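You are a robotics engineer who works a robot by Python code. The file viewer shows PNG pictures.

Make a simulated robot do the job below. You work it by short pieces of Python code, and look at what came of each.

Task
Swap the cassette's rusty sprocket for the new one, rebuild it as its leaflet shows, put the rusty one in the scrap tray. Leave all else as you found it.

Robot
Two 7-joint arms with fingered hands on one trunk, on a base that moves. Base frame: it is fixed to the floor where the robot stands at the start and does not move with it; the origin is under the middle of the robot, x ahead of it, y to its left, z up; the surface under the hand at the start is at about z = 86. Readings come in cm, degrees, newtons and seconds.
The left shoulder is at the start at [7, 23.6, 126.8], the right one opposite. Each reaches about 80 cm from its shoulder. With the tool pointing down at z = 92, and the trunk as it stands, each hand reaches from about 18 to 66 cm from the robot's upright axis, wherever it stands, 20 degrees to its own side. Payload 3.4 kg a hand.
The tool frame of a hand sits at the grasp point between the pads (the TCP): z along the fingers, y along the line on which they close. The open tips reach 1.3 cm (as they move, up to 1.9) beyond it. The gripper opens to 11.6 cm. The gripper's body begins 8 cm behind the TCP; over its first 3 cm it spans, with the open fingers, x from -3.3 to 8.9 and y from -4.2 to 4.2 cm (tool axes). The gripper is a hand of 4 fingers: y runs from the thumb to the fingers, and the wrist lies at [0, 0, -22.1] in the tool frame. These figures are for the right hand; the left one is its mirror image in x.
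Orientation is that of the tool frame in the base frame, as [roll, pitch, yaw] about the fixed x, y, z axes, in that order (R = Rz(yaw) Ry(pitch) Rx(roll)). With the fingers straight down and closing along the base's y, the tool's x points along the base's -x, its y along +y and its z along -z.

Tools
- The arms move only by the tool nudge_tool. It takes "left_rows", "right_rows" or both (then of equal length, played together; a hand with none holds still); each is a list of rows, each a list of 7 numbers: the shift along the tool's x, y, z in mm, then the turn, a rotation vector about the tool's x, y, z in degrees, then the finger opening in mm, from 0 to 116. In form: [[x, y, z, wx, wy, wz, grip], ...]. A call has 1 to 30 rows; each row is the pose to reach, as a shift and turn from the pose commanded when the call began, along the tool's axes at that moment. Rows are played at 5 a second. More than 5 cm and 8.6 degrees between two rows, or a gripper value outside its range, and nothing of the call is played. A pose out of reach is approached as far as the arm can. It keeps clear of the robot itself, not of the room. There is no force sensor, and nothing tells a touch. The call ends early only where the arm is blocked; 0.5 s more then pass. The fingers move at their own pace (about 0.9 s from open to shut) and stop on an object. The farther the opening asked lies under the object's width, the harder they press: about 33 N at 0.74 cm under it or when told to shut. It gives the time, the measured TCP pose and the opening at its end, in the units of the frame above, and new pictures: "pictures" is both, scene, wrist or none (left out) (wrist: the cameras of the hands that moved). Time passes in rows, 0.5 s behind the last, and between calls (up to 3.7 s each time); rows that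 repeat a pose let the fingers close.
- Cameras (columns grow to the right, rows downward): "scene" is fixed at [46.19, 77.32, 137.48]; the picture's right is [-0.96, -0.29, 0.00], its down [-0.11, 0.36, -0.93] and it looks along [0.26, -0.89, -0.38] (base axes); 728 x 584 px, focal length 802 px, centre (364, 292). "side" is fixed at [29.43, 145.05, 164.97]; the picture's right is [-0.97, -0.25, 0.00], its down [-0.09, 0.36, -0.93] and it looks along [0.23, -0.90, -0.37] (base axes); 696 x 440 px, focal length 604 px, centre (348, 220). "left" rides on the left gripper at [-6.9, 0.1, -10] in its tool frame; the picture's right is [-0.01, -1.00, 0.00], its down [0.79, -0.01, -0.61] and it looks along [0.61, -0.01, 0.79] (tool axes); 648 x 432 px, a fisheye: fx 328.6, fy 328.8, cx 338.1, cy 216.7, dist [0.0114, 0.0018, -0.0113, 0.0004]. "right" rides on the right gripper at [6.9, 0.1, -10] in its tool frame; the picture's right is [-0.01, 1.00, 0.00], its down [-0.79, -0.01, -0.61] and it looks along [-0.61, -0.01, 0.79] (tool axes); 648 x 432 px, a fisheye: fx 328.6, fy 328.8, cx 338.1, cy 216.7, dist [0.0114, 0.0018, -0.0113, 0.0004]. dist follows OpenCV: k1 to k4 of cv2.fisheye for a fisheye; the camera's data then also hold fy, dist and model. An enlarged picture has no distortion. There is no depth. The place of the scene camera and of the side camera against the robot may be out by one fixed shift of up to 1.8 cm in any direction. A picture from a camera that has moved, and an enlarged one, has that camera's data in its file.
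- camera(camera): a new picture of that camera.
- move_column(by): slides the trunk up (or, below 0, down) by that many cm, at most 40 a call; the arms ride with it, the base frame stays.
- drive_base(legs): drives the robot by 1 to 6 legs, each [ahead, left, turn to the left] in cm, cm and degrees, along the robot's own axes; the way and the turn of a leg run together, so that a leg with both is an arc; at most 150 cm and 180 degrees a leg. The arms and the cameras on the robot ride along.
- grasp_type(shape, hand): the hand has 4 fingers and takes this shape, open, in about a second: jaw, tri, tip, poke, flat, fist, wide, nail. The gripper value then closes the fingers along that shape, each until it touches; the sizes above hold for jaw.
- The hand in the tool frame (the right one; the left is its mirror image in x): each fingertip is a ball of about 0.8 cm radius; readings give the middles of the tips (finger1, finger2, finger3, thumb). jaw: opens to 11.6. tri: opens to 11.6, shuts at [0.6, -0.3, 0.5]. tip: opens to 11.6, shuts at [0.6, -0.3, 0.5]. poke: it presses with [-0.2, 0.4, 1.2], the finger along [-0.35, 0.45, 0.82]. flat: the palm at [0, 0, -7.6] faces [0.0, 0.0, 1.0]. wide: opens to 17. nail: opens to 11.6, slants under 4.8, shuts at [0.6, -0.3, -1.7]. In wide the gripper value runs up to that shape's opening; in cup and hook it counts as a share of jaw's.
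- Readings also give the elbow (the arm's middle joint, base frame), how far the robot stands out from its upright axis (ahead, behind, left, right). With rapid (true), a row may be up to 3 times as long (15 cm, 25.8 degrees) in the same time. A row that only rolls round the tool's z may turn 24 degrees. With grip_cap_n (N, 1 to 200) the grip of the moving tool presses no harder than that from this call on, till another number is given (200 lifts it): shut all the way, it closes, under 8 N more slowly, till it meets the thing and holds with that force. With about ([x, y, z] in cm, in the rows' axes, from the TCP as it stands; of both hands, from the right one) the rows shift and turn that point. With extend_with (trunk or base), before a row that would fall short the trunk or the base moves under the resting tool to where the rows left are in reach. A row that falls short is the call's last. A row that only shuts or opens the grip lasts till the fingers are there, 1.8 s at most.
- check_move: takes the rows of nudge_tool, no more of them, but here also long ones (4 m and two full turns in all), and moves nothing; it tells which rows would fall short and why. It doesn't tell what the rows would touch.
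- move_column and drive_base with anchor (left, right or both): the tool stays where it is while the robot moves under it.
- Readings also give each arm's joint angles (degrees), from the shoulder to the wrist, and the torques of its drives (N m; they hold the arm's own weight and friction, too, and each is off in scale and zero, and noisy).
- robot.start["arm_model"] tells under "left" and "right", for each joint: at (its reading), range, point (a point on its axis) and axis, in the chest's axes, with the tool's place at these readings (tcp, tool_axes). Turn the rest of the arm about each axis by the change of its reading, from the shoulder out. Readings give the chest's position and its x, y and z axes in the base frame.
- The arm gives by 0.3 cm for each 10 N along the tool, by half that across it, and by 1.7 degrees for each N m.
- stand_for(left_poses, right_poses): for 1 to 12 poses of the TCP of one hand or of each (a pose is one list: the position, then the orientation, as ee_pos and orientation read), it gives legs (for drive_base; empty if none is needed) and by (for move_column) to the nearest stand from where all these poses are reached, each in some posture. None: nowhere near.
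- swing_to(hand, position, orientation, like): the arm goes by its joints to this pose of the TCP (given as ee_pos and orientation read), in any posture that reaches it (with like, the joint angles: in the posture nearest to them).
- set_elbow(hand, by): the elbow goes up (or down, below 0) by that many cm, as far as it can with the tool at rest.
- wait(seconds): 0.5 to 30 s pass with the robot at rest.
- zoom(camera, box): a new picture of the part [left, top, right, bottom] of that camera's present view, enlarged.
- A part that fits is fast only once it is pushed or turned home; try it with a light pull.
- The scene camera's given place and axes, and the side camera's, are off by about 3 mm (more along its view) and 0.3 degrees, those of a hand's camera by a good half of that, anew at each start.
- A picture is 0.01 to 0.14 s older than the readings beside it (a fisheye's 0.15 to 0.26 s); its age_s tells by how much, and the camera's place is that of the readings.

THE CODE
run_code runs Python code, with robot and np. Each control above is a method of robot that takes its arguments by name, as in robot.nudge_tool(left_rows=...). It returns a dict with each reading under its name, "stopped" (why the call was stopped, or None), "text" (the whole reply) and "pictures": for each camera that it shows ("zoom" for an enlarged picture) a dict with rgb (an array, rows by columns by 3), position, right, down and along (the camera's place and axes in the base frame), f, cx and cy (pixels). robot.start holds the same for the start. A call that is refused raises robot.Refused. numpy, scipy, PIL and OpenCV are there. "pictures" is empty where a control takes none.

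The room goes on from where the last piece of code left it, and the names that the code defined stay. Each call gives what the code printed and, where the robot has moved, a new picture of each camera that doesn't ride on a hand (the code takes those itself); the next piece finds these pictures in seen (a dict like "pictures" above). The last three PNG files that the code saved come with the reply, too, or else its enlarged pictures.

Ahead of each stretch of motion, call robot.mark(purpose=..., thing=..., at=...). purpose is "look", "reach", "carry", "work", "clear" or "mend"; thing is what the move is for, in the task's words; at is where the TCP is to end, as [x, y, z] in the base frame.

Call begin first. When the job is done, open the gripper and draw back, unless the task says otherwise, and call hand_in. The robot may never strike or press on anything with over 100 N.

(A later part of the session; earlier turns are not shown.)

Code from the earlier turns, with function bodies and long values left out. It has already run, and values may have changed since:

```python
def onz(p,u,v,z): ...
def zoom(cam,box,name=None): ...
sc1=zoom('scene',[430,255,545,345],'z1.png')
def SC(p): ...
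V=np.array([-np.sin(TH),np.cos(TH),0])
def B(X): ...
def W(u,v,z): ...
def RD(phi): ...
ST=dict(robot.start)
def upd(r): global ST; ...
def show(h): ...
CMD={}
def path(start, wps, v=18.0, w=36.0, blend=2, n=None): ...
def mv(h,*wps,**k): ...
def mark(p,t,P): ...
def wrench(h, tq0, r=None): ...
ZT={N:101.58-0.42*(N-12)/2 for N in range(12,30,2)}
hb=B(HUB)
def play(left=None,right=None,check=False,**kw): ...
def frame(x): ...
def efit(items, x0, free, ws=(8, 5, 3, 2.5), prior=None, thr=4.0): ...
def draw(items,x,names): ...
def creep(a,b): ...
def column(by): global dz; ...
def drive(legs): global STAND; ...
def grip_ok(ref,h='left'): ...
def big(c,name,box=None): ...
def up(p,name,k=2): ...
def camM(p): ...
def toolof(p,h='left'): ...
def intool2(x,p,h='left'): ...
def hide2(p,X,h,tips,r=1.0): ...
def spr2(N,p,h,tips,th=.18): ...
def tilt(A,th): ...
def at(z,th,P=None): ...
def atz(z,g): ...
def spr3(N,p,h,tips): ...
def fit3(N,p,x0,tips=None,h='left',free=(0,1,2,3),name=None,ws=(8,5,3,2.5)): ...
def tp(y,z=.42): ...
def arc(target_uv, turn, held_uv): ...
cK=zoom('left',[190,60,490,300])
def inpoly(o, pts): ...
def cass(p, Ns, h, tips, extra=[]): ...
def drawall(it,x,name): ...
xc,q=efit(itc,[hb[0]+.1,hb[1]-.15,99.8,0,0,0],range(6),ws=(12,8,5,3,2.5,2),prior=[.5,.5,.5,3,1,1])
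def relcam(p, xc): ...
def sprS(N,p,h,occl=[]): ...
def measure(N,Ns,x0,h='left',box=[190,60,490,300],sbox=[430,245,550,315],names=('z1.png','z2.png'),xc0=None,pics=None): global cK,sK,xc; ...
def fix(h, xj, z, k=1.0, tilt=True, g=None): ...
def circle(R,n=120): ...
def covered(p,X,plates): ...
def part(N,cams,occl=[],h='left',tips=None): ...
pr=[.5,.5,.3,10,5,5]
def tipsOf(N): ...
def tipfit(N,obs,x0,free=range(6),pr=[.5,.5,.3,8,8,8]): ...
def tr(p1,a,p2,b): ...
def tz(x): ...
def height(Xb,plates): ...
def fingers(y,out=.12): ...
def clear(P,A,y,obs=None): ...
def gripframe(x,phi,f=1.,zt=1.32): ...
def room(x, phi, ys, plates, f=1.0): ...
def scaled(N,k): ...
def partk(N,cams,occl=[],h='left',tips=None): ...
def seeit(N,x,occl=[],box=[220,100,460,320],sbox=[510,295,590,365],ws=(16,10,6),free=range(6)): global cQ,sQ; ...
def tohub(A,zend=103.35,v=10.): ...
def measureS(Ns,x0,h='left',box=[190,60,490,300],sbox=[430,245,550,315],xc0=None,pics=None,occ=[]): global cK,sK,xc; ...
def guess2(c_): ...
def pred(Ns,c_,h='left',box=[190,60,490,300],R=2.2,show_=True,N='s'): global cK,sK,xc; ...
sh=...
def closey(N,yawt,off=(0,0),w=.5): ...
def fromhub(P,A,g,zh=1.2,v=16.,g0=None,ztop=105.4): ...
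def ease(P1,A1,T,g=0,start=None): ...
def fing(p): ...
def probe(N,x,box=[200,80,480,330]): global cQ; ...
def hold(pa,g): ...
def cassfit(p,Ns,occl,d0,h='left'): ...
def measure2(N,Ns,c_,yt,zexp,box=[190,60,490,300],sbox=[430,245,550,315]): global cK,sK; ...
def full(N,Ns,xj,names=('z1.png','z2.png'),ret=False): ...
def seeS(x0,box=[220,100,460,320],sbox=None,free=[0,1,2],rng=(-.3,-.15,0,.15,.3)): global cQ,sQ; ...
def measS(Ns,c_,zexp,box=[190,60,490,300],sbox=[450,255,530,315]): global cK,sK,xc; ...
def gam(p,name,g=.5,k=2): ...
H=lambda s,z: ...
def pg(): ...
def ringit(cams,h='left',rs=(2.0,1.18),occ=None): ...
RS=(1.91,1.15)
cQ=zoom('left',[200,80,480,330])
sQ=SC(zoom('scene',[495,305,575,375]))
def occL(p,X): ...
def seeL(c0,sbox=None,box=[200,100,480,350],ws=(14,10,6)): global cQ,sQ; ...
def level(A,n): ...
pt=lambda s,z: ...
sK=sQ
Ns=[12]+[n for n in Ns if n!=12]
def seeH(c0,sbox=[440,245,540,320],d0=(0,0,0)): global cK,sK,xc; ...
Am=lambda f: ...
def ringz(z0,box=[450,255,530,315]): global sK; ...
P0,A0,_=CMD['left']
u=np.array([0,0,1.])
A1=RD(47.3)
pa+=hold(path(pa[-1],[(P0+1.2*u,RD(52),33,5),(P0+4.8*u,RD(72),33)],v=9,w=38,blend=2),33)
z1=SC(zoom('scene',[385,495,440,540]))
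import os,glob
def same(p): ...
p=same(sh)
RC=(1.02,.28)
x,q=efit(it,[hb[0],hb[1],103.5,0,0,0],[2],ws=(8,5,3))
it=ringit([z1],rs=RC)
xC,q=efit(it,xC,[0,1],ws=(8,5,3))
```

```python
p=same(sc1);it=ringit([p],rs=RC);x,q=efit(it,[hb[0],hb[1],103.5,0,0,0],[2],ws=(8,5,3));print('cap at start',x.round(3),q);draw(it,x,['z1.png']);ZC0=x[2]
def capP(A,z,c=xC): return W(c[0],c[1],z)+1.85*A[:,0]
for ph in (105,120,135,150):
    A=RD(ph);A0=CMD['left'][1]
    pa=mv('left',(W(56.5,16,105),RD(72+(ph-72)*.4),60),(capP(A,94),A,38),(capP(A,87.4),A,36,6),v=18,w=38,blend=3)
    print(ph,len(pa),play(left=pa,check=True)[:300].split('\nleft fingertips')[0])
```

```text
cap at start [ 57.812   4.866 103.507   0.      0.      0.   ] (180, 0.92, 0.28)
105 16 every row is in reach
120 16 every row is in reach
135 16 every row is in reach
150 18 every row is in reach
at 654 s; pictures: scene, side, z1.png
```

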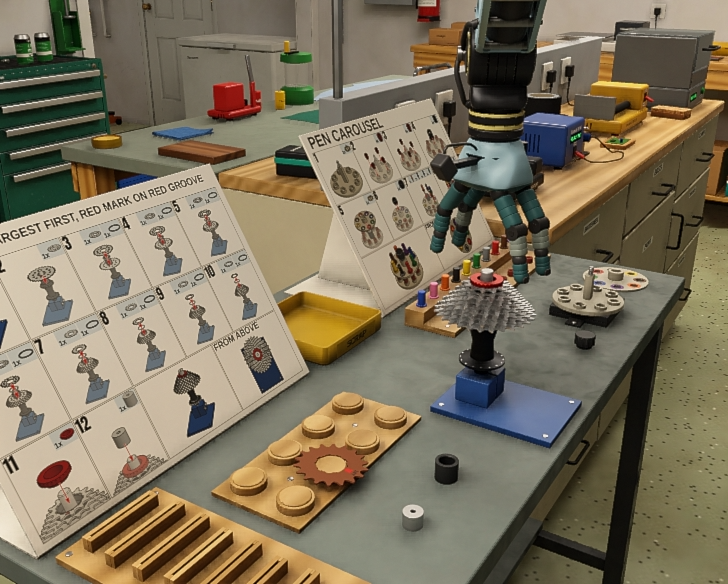

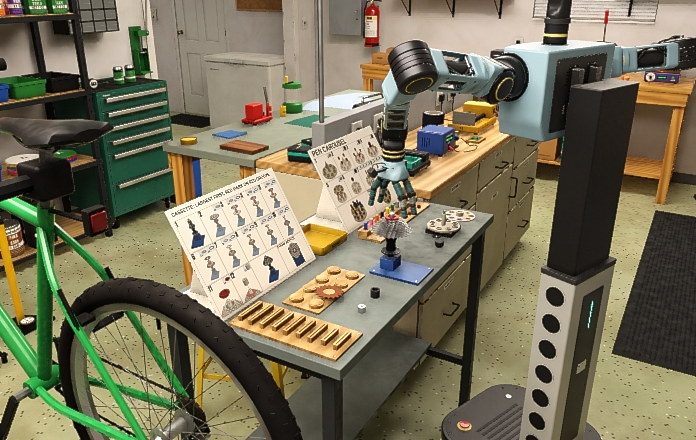

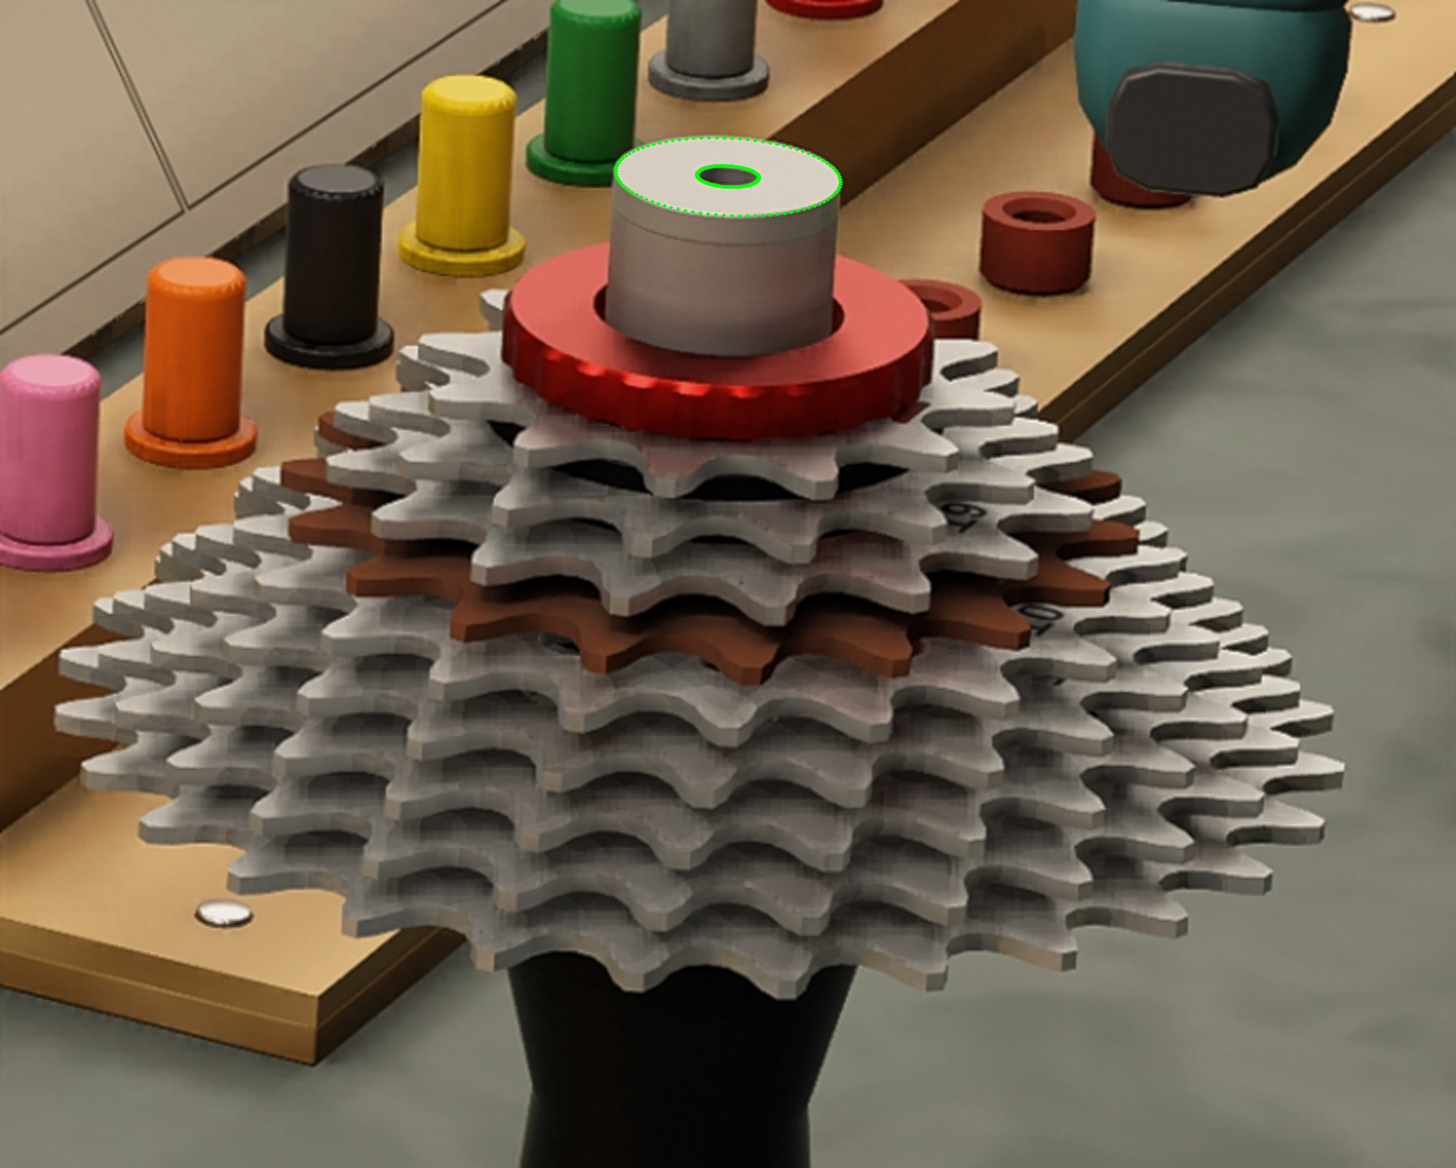

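```python
A=RD(115)
pa=mv('left',(W(56.8,16,105),RD(90),60),(capP(A,94),A,38),(capP(A,89.2),A,36,8),v=18,w=38,blend=3)
mark('reach','end cap',capP(A,87.4));r=play(left=pa);tq0=np.array(ST['left_joint torques'])
def seeC(c0=None,x0=None,sbox=None,box=[240,60,440,260],ws=(20,12,8),free=[0,1,2]):
    global cQ,sQ
    cQ=zoom('left',box);cQ['hand']=True;P_,A_=toolof(cQ)
    if x0 is None: x0=np.r_[B(P_+A_@np.array(c0)),0,0,0]
    it=ringit([cQ],rs=RC,occ=occL);x,q=efit(it,x0,[0,1],ws=ws,prior=pr);x,q=efit(it,x,free,ws=(6,4,3),prior=[.5,.5,.5,3,8,8])
    c,Am=intool2(x,cQ);print('t',ST['t'],x.round(3),q,'tool',c.round(3),'n',Am[:2,2].round(3));draw(it,x,['z1.png'])
    if sbox: sQ=SC(zoom('scene',sbox));up(sQ,'z2.png')
    return x,c
x,cc=seeC(x0=xC,sbox=[370,470,460,545],ws=(30,20,12,8))
```

```text
left t 657.1 bench [54.19  28.251 89.13 ] rot vs down [ -0.06  -0.1  114.95] grip 3.59 jaw q [17.4, 94.8, -91.6, 88.7, 110.3, -16.9, -156.5] elbow [ 45.  25. 140.]
   tips [[-1.79, 2.59, 0.39], [1.88, 2.61, 0.39], [1.84, -2.61, 0.48], [-1.95, -2.59, 0.5]] tq [1.39, 11.28, 1.9, -2.16, -0.17, -0.23, -0.03]
   err(bench) [ 0.032 -0.022 -0.07 ] [ 0.02 -0.1  -0.05]
t 657.1 [53.402 29.872 87.355  0.     0.     0.   ] (183, 1.0, 0.24) tool [-1.88   0.005  1.7  ] n [-0.001  0.004]
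at 657 s; pictures: scene, side, z1.png, z2.png
```

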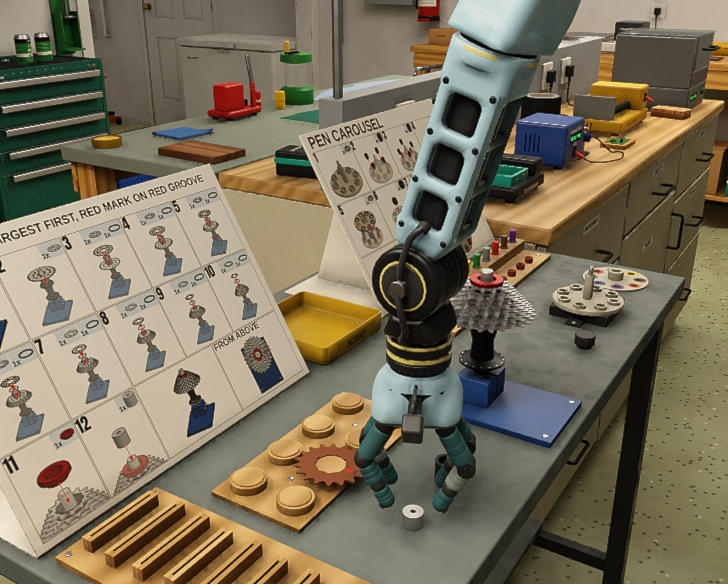

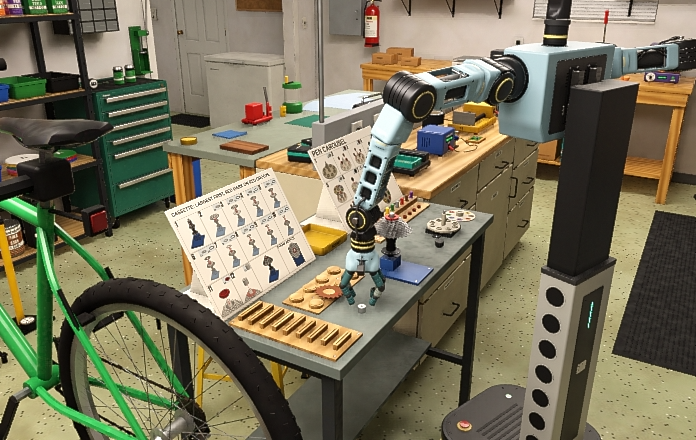

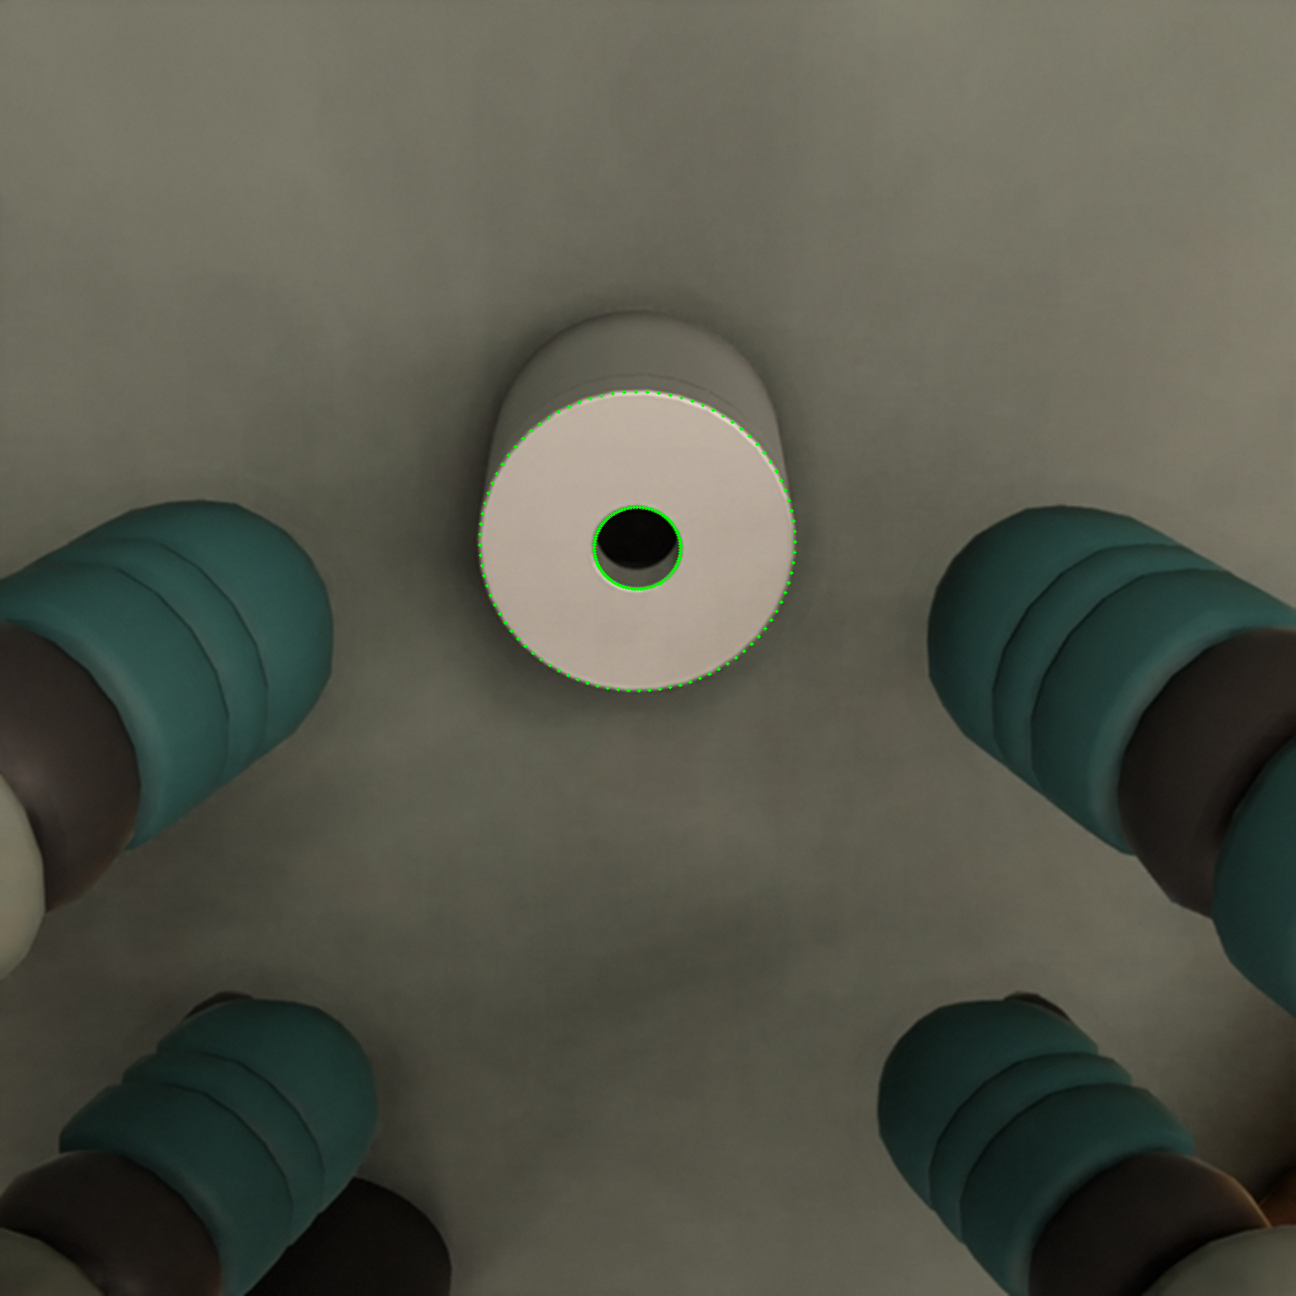

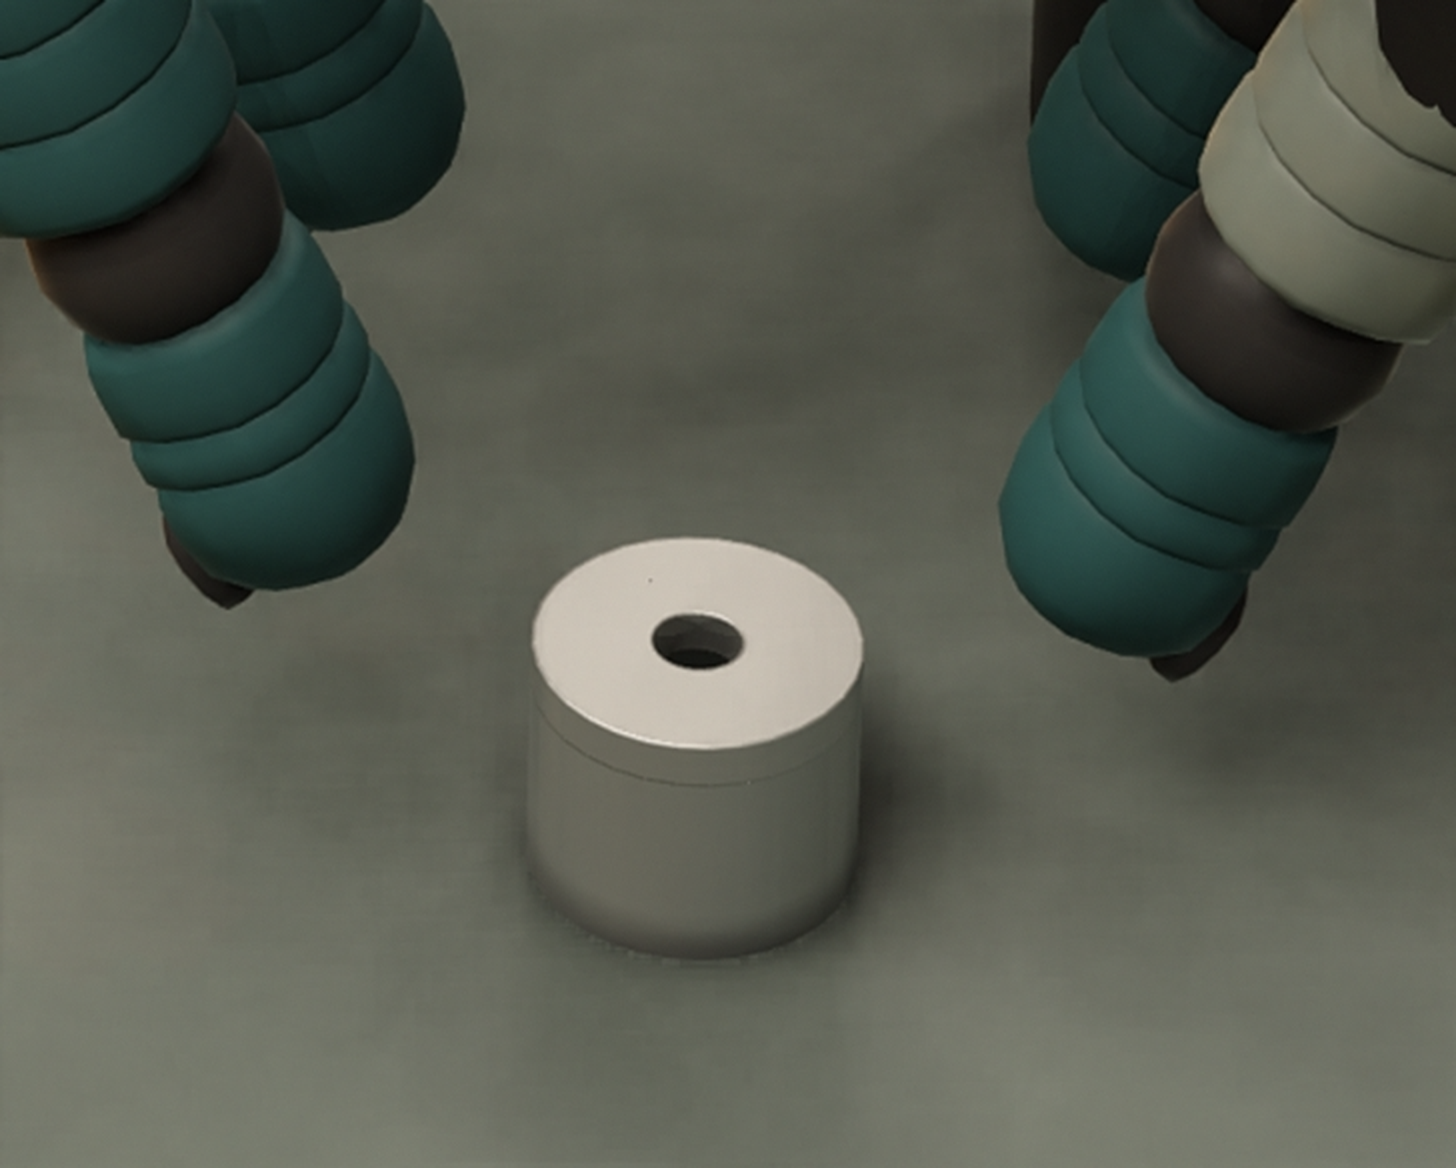

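```python
def intoolpx(p,px,py,z):
    P_,A_=toolof(p);o=A_.T@(np.array(p['position'])-P_);d=A_.T@(np.array(p['along'])+np.array(p['right'])*(px-p['cx'])/p['f']+np.array(p['down'])*(py-p['cy'])/p['f']);return o+d*(z-o[2])/d[2]
for px in ((203,630),(1060,636),(272,1103),(982,1103)): print(intoolpx(cQ,px[0]/2,px[1]/2,.45).round(2))
P0,A0,_=CMD['left'];Pg=P0+A0@(cc-np.array([-1.85,0,0.0]));print(B(Pg))
pa=ease(Pg,A0,.8,36);pa=[[q[0],q[1],g] for q,g in zip(pa,(36.,34.,31.,28.))];pa.append(pa[-1])
r=play(left=pa);print(wrench('left',tq0))
x,cc=seeC(c0=[-1.85,0,0],sbox=[370,470,460,545],ws=(14,10,6))
```

```text
[-1.88  2.59  0.45]
[-1.88 -2.52  0.45]
[1.77 2.57 0.45]
[ 1.73 -2.48  0.45]
[54.141 28.298 87.5  ]
left t 658.3 bench [54.036 28.395 87.28 ] rot vs down [ -0.06  -0.1  114.95] grip 2.86 jaw q [17.0, 91.3, -92.2, 85.0, 112.5, -16.0, -158.6] elbow [ 45.  25. 138.]
   tips [[-1.96, 2.16, 0.37], [1.87, 2.22, 0.37], [1.89, -2.19, 0.43], [-1.87, -2.24, 0.49]] tq [0.36, 11.68, 1.02, -3.04, -0.22, -0.07, 0.04]
   err(bench) [-0.105  0.097 -0.22 ] [ 0.02 -0.1  -0.05]
[-1.26  2.28 -3.47  0.04 -0.15  0.07]
t 658.3 [53.204 29.764 87.441  0.     0.     0.   ] (177, 1.0, 0.24) tool [-1.859  0.048 -0.044] n [0.002 0.004]
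at 658 s; pictures: scene, side, z1.png, z2.png
```

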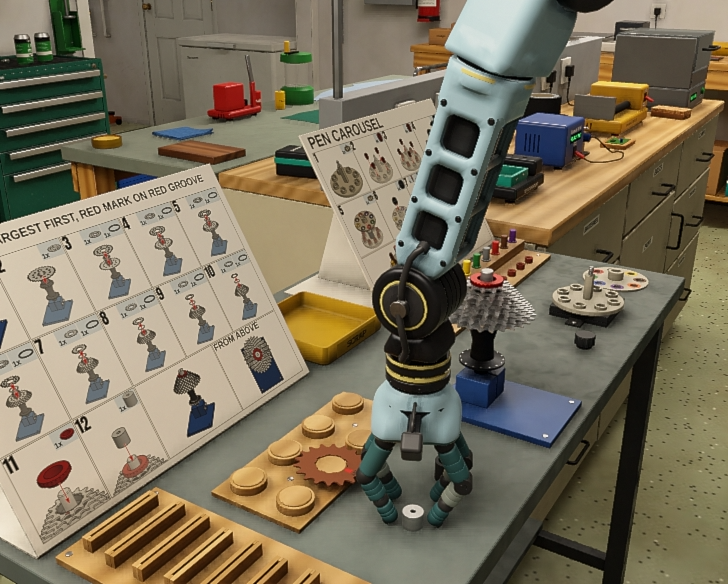

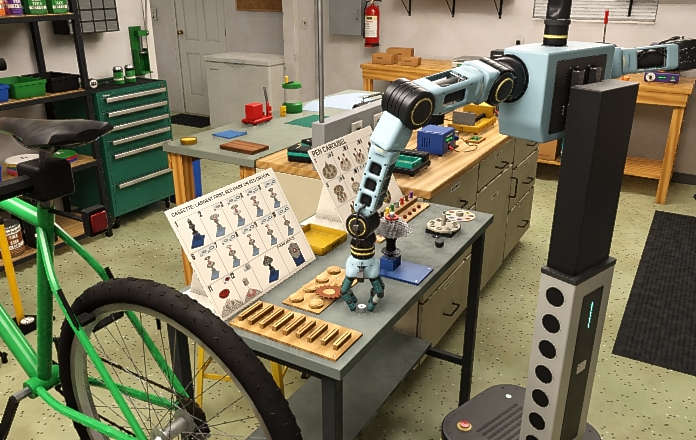

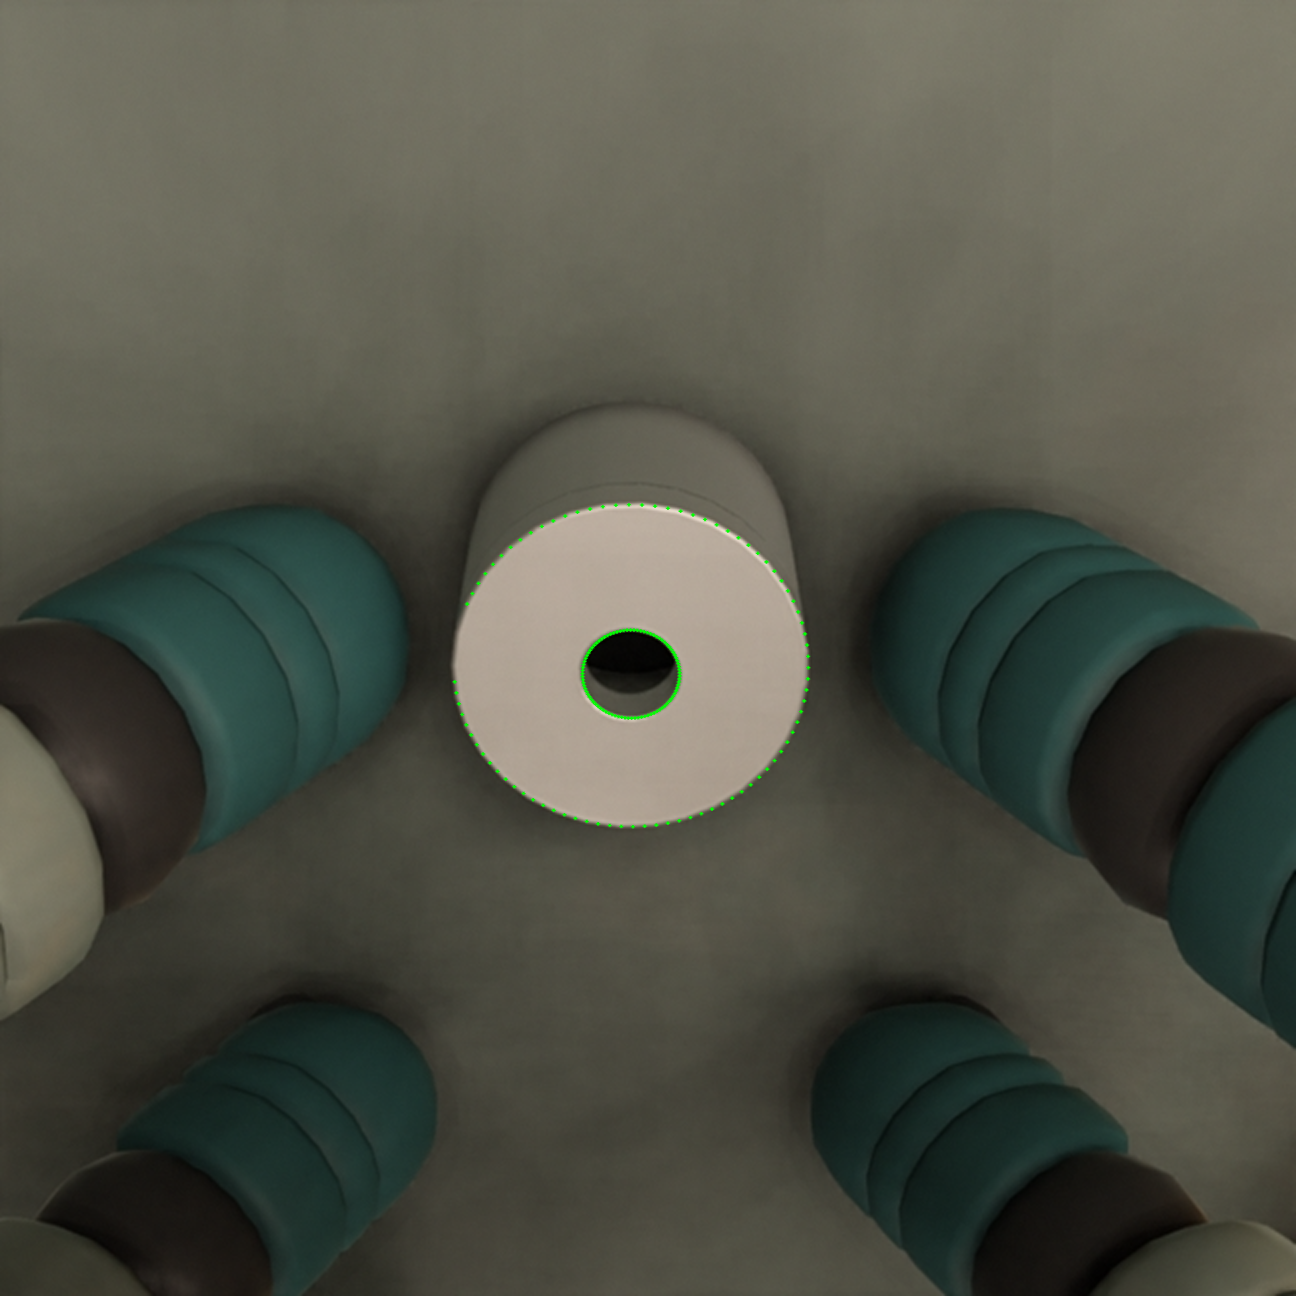

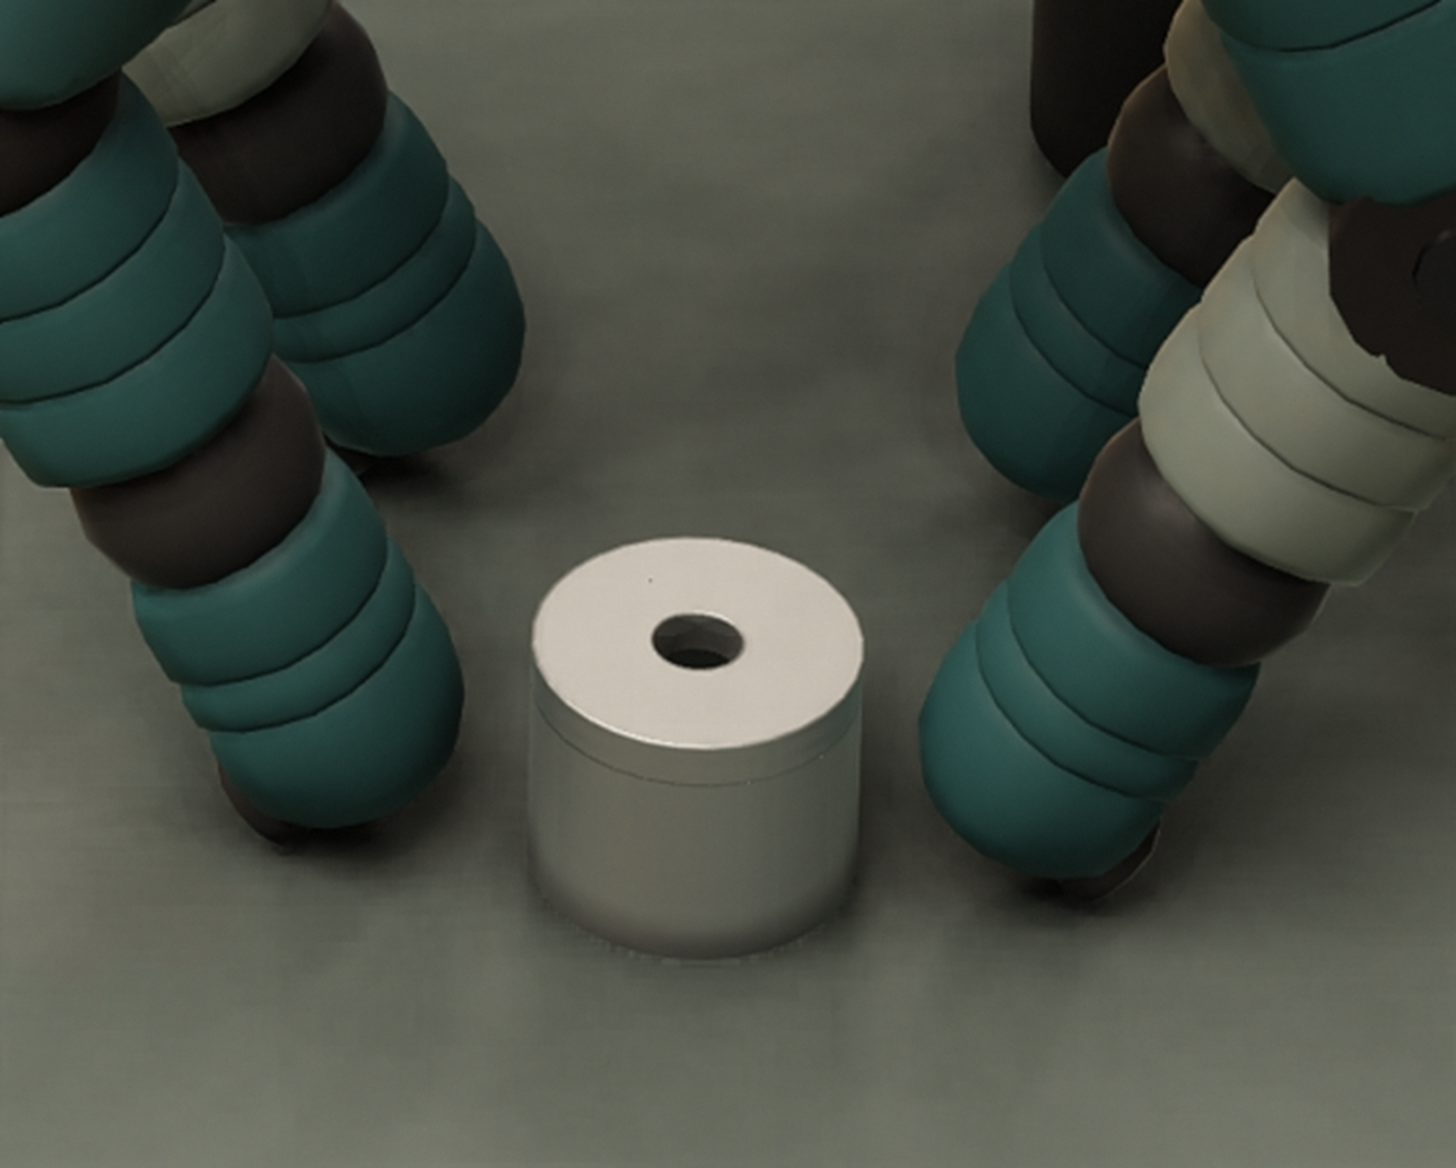

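```python
P0,A0,_=CMD['left'];P1=P0+np.array([0,0,.15])
r=play(left=[[P1,A0,25.],[P1,A0,0.],[P1,A0,0.]],grip_cap_n=5)
x,cc=seeC(c0=cc,ws=(14,10,6),free=[0,1,2,4,5])
P2=P1+np.array([0,0,1.0]);mark('carry','end cap',P2)
r=play(left=ease(P2,A0,.8,0));x,cc=seeC(c0=cc,ws=(14,10,6),free=[0,1,2,4,5])
upd(robot.wait(seconds=1.0));x,cc=seeC(c0=cc,sbox=[370,470,460,545],ws=(14,10,6),free=[0,1,2,4,5])
```

```text
left t 659.6 bench [54.156 28.263 87.46 ] rot vs down [ -0.06  -0.1  114.95] grip 1.45 jaw q [17.0, 91.6, -92.2, 85.4, 112.2, -16.0, -158.2] elbow [ 45.  25. 139.]
   tips [[-1.83, 2.0, 0.49], [1.88, 0.68, 0.52], [1.91, -0.78, 0.5], [-1.87, -1.99, 0.51]] tq [0.74, 11.62, 1.44, -2.46, -0.05, -0.17, -0.03]
   err(bench) [ 0.015 -0.036 -0.19 ] [ 0.02 -0.1  -0.05]
t 659.6 [53.337 29.806 87.504  0.    -0.332  0.498] (161, 1.0, 0.24) tool [-1.83   0.03   0.089] n [-0.001 -0.007]
left t 661.1 bench [54.079 28.314 88.48 ] rot vs down [ -0.06  -0.1  114.95] grip 1.06 jaw q [17.1, 93.6, -91.7, 87.4, 111.3, -16.6, -157.4] elbow [ 45.  25. 139.]
   tips [[-1.89, 1.49, 0.42], [1.93, 0.52, 0.55], [1.88, -0.59, 0.46], [-1.86, -1.63, 0.36]] tq [0.93, 12.67, 1.3, -2.13, -0.05, -0.25, -0.08]
   err(bench) [-0.062  0.015 -0.17 ] [ 0.02 -0.1  -0.05]
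t 661.1 [53.441 30.08  88.619  0.     0.578  0.369] (139, 1.0, 0.24) tool [-1.873 -0.006 -0.039] n [0.012 0.001]
t 662.1 [53.448 30.079 88.62   0.     0.581  0.375] (139, 1.0, 0.23) tool [-1.872 -0.005 -0.039] n [0.012 0.001]
at 662 s; pictures: scene, side, z1.png, z2.png
```

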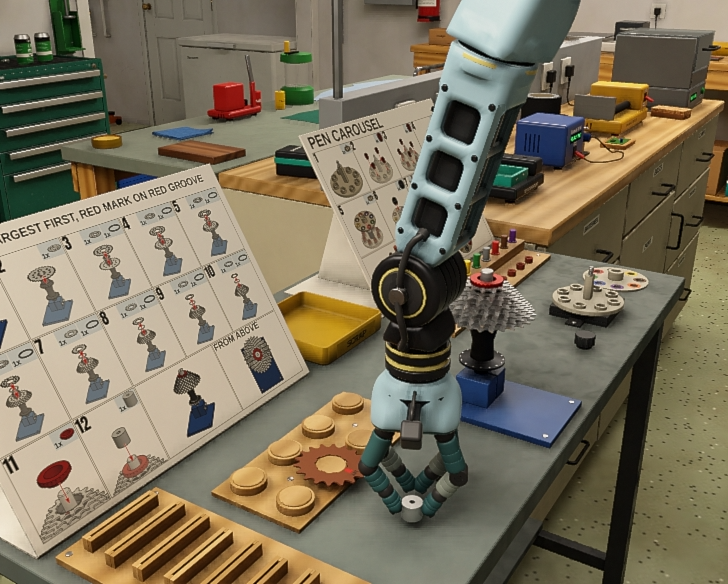

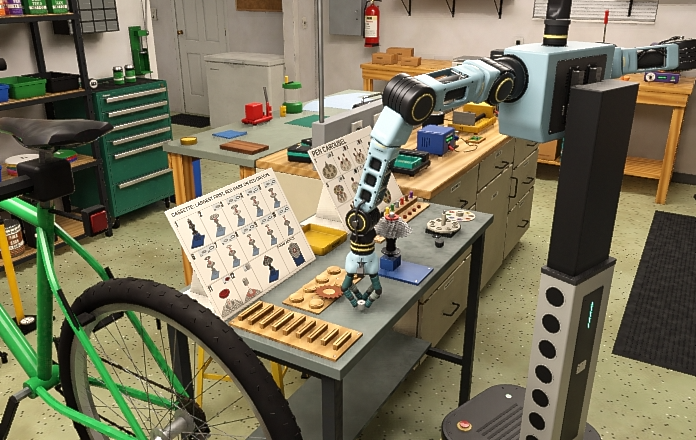

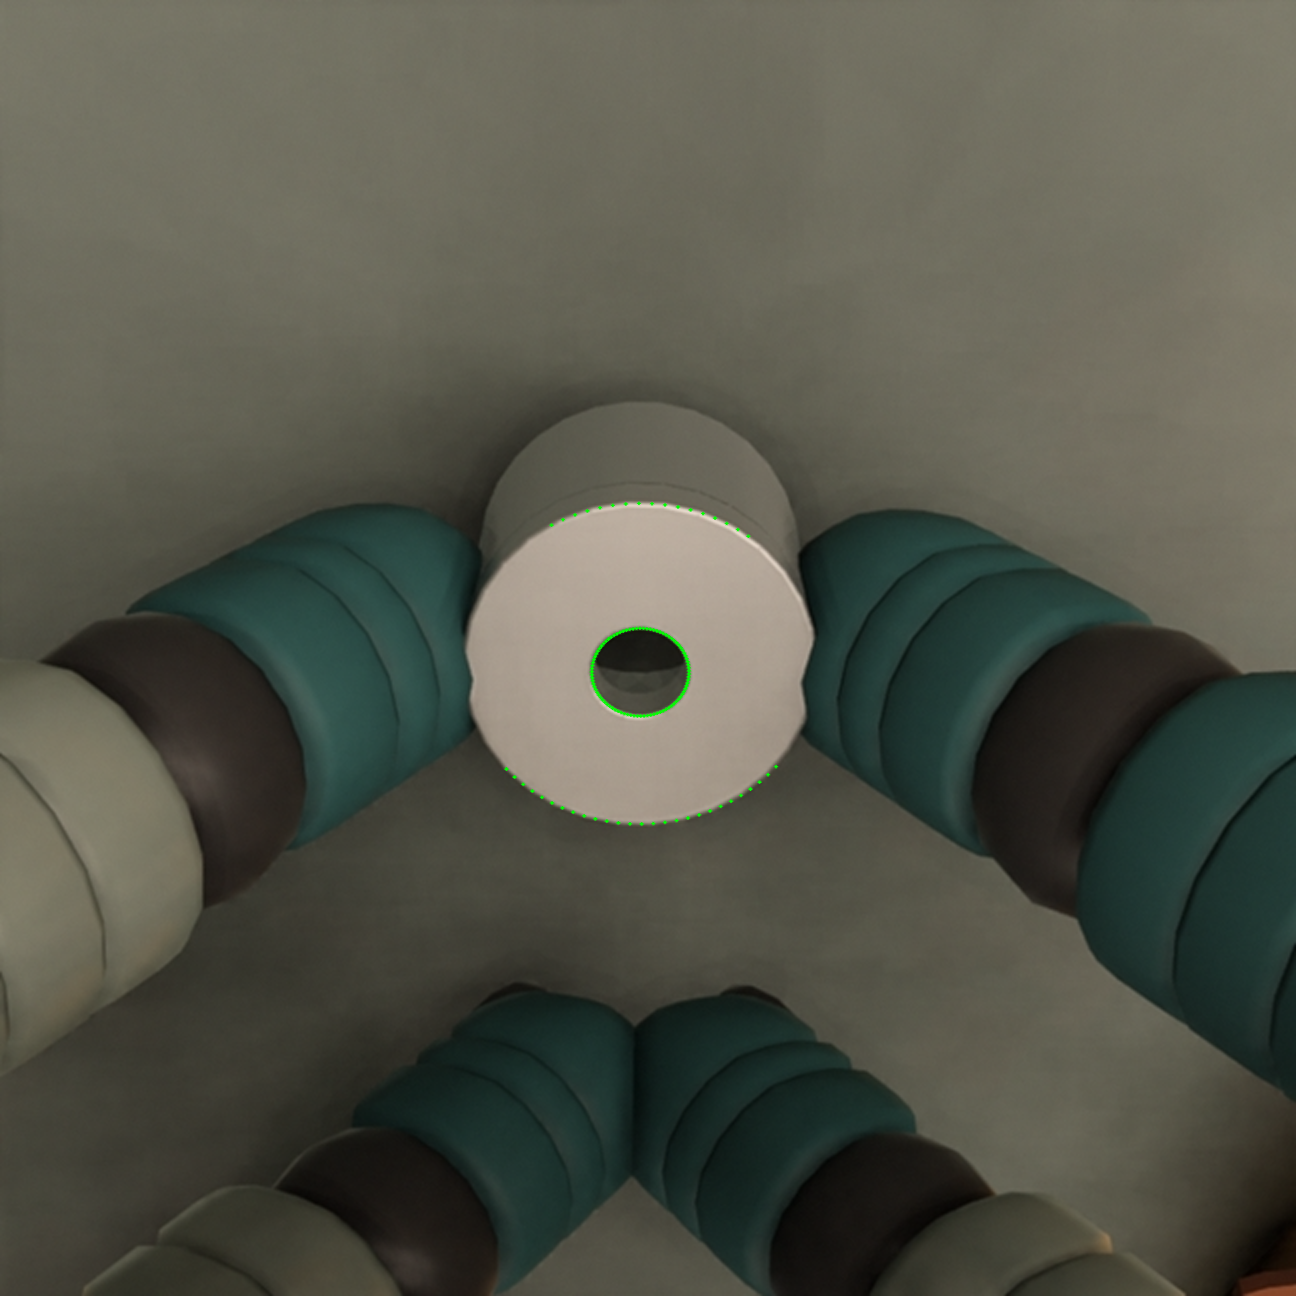

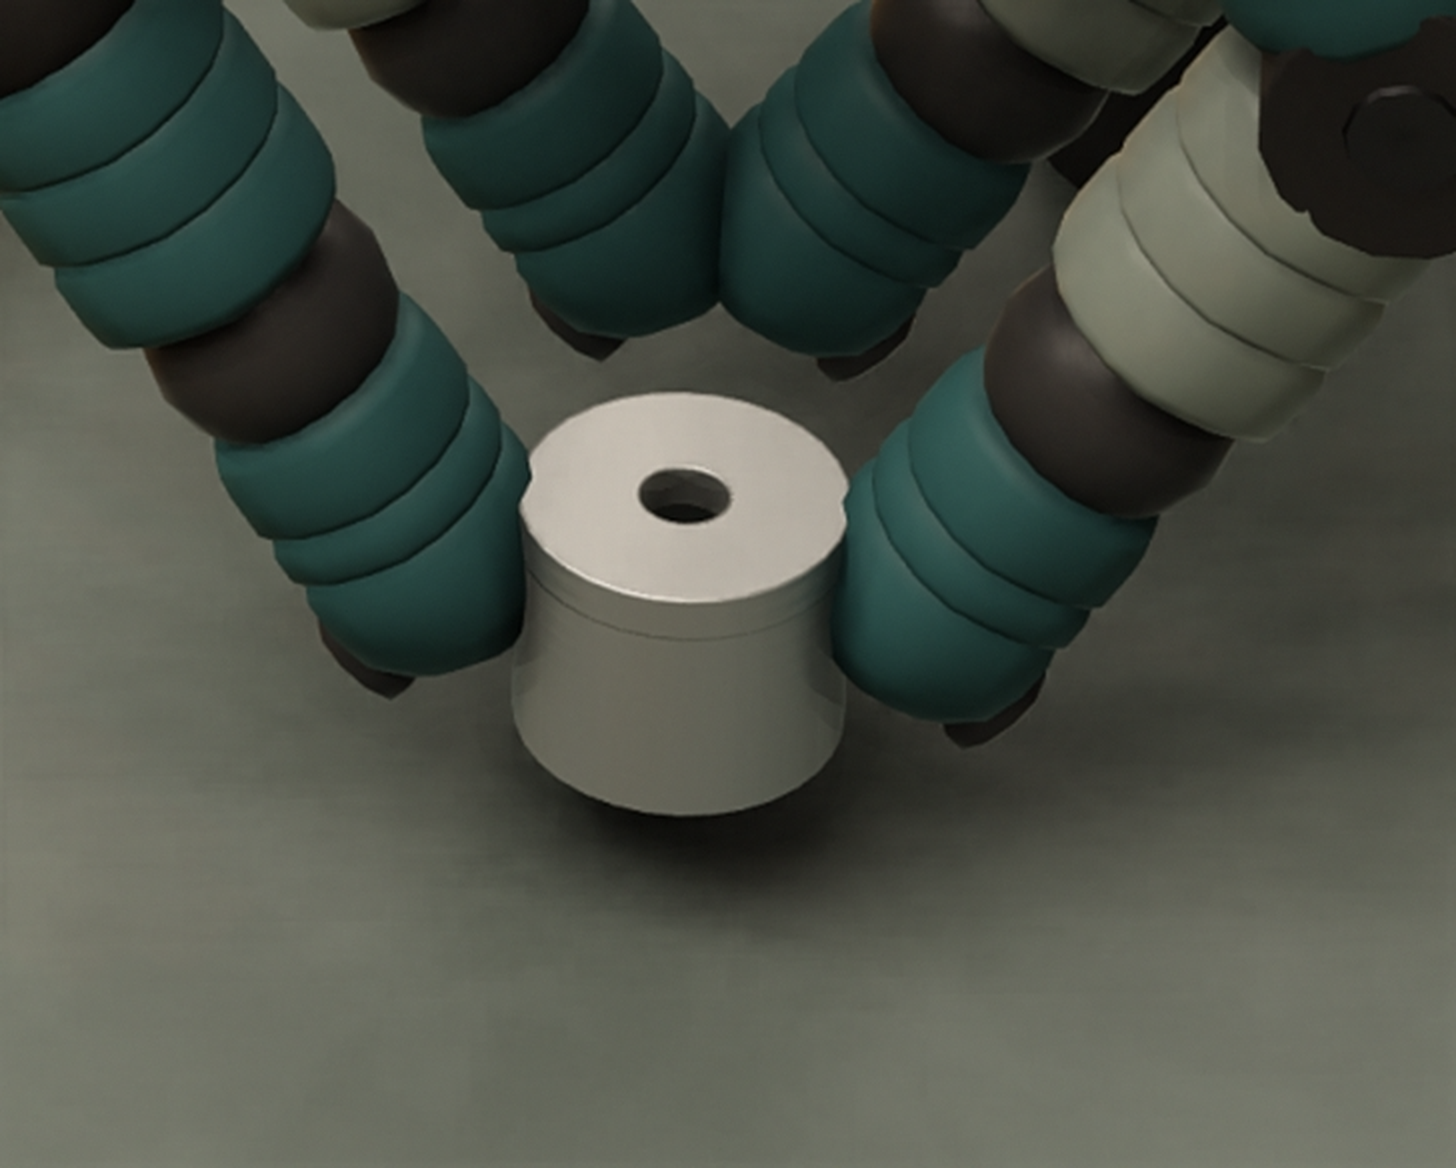

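```python
A=RD(112);off=-(A@cc);b=B(CMD['left'][0]+CMD['left'][1]@cc);d=np.array([b[0]-hb[0],b[1]-hb[1]]);L=np.linalg.norm(d);d/=L
pt=lambda s,z:W(57.87+d[0]*s,4.9+d[1]*s,z)+off
pa=hold(mv('left',(pt(L-1,92.5),CMD['left'][1],0,7),(pt(15.5,103.5),A,0),(pt(8,106.2),A,0),(pt(0,106.2),A,0,8),(pt(0,105.1),A,0,3),v=11,w=30,blend=4),0);pa.append(pa[-1])
print(len(pa),play(left=pa,check=True)[:60])
mark('carry','end cap',pa[-1][0]);r=play(left=pa);tq0=np.array(ST['left_joint torques'])
def capH(c0,d0=(0,0,0)):
    global cK,sK,xc
    x,c=seeC(c0=c0,ws=(14,10,6),free=[0,1,2,4,5])
    cK=zoom('left',[170,20,510,330]);cK['hand']=True;sK=SC(zoom('scene',[450,240,530,300]))
    xc,q2=cassfit(cK,Ns,[(1.1,)+frame(x),(1.1,)+frame(np.array(x)-[0,0,1.5,0,0,0]),(2.1,)+frame([hb[0],hb[1],102.2,0,0,0])],np.array(d0,float))
    rel=np.array(x[:3])-xc[:3]+[hb[0],hb[1],ZT[20]-.022];print('cass',xc.round(3),q2,'-> cap by hand cam',(rel-[hb[0],hb[1],0]).round(3))
    it=ringit([sK],rs=RC,occ=occL);xs,q=efit(it,np.r_[rel,0,x[4:6]],[0,2],ws=(12,8,5,3));print('scene (v fixed)',(xs[:3]-[hb[0],hb[1],0]).round(3),q);draw(it,xs,['z2.png']);up(cK,'z1.png')
    return x,c,rel,xs
x,cc,rel,xs=capH(cc)
```

```text
24 every row is in reach
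left fingertips at the last pose, as n
left t 666.9 bench [ 58.54   3.18 105.03] rot vs down [ -0.26   0.03 111.75] grip 1.06 jaw q [19.4, 100.8, -54.8, 135.7, 70.7, -58.3, -94.0] elbow [ 45.  25. 144.]
   tips [[-1.89, 1.49, 0.42], [1.93, 0.52, 0.55], [1.88, -0.59, 0.46], [-1.86, -1.63, 0.36]] tq [2.48, 7.92, 3.69, 0.25, -0.17, -0.08, 0.07]
   err(bench) [-0.026  0.018 -0.031] [-0.19 -0.12 -0.25]
t 666.9 [ 57.924   4.907 105.089   0.      1.338   1.162] (147, 0.95, 0.37) tool [-1.912  0.002 -0.126] n [ 0.034 -0.013]
cass [57.926  4.709 99.808  0.05   0.     0.   ] (1426, 0.84, 0.56) -> cap by hand cam [ -0.002   0.198 105.159]
scene (v fixed) [ -0.292   0.198 105.162] (26, 0.85, 0.46)
at 667 s; pictures: scene, side, z2.png, z1.png
```

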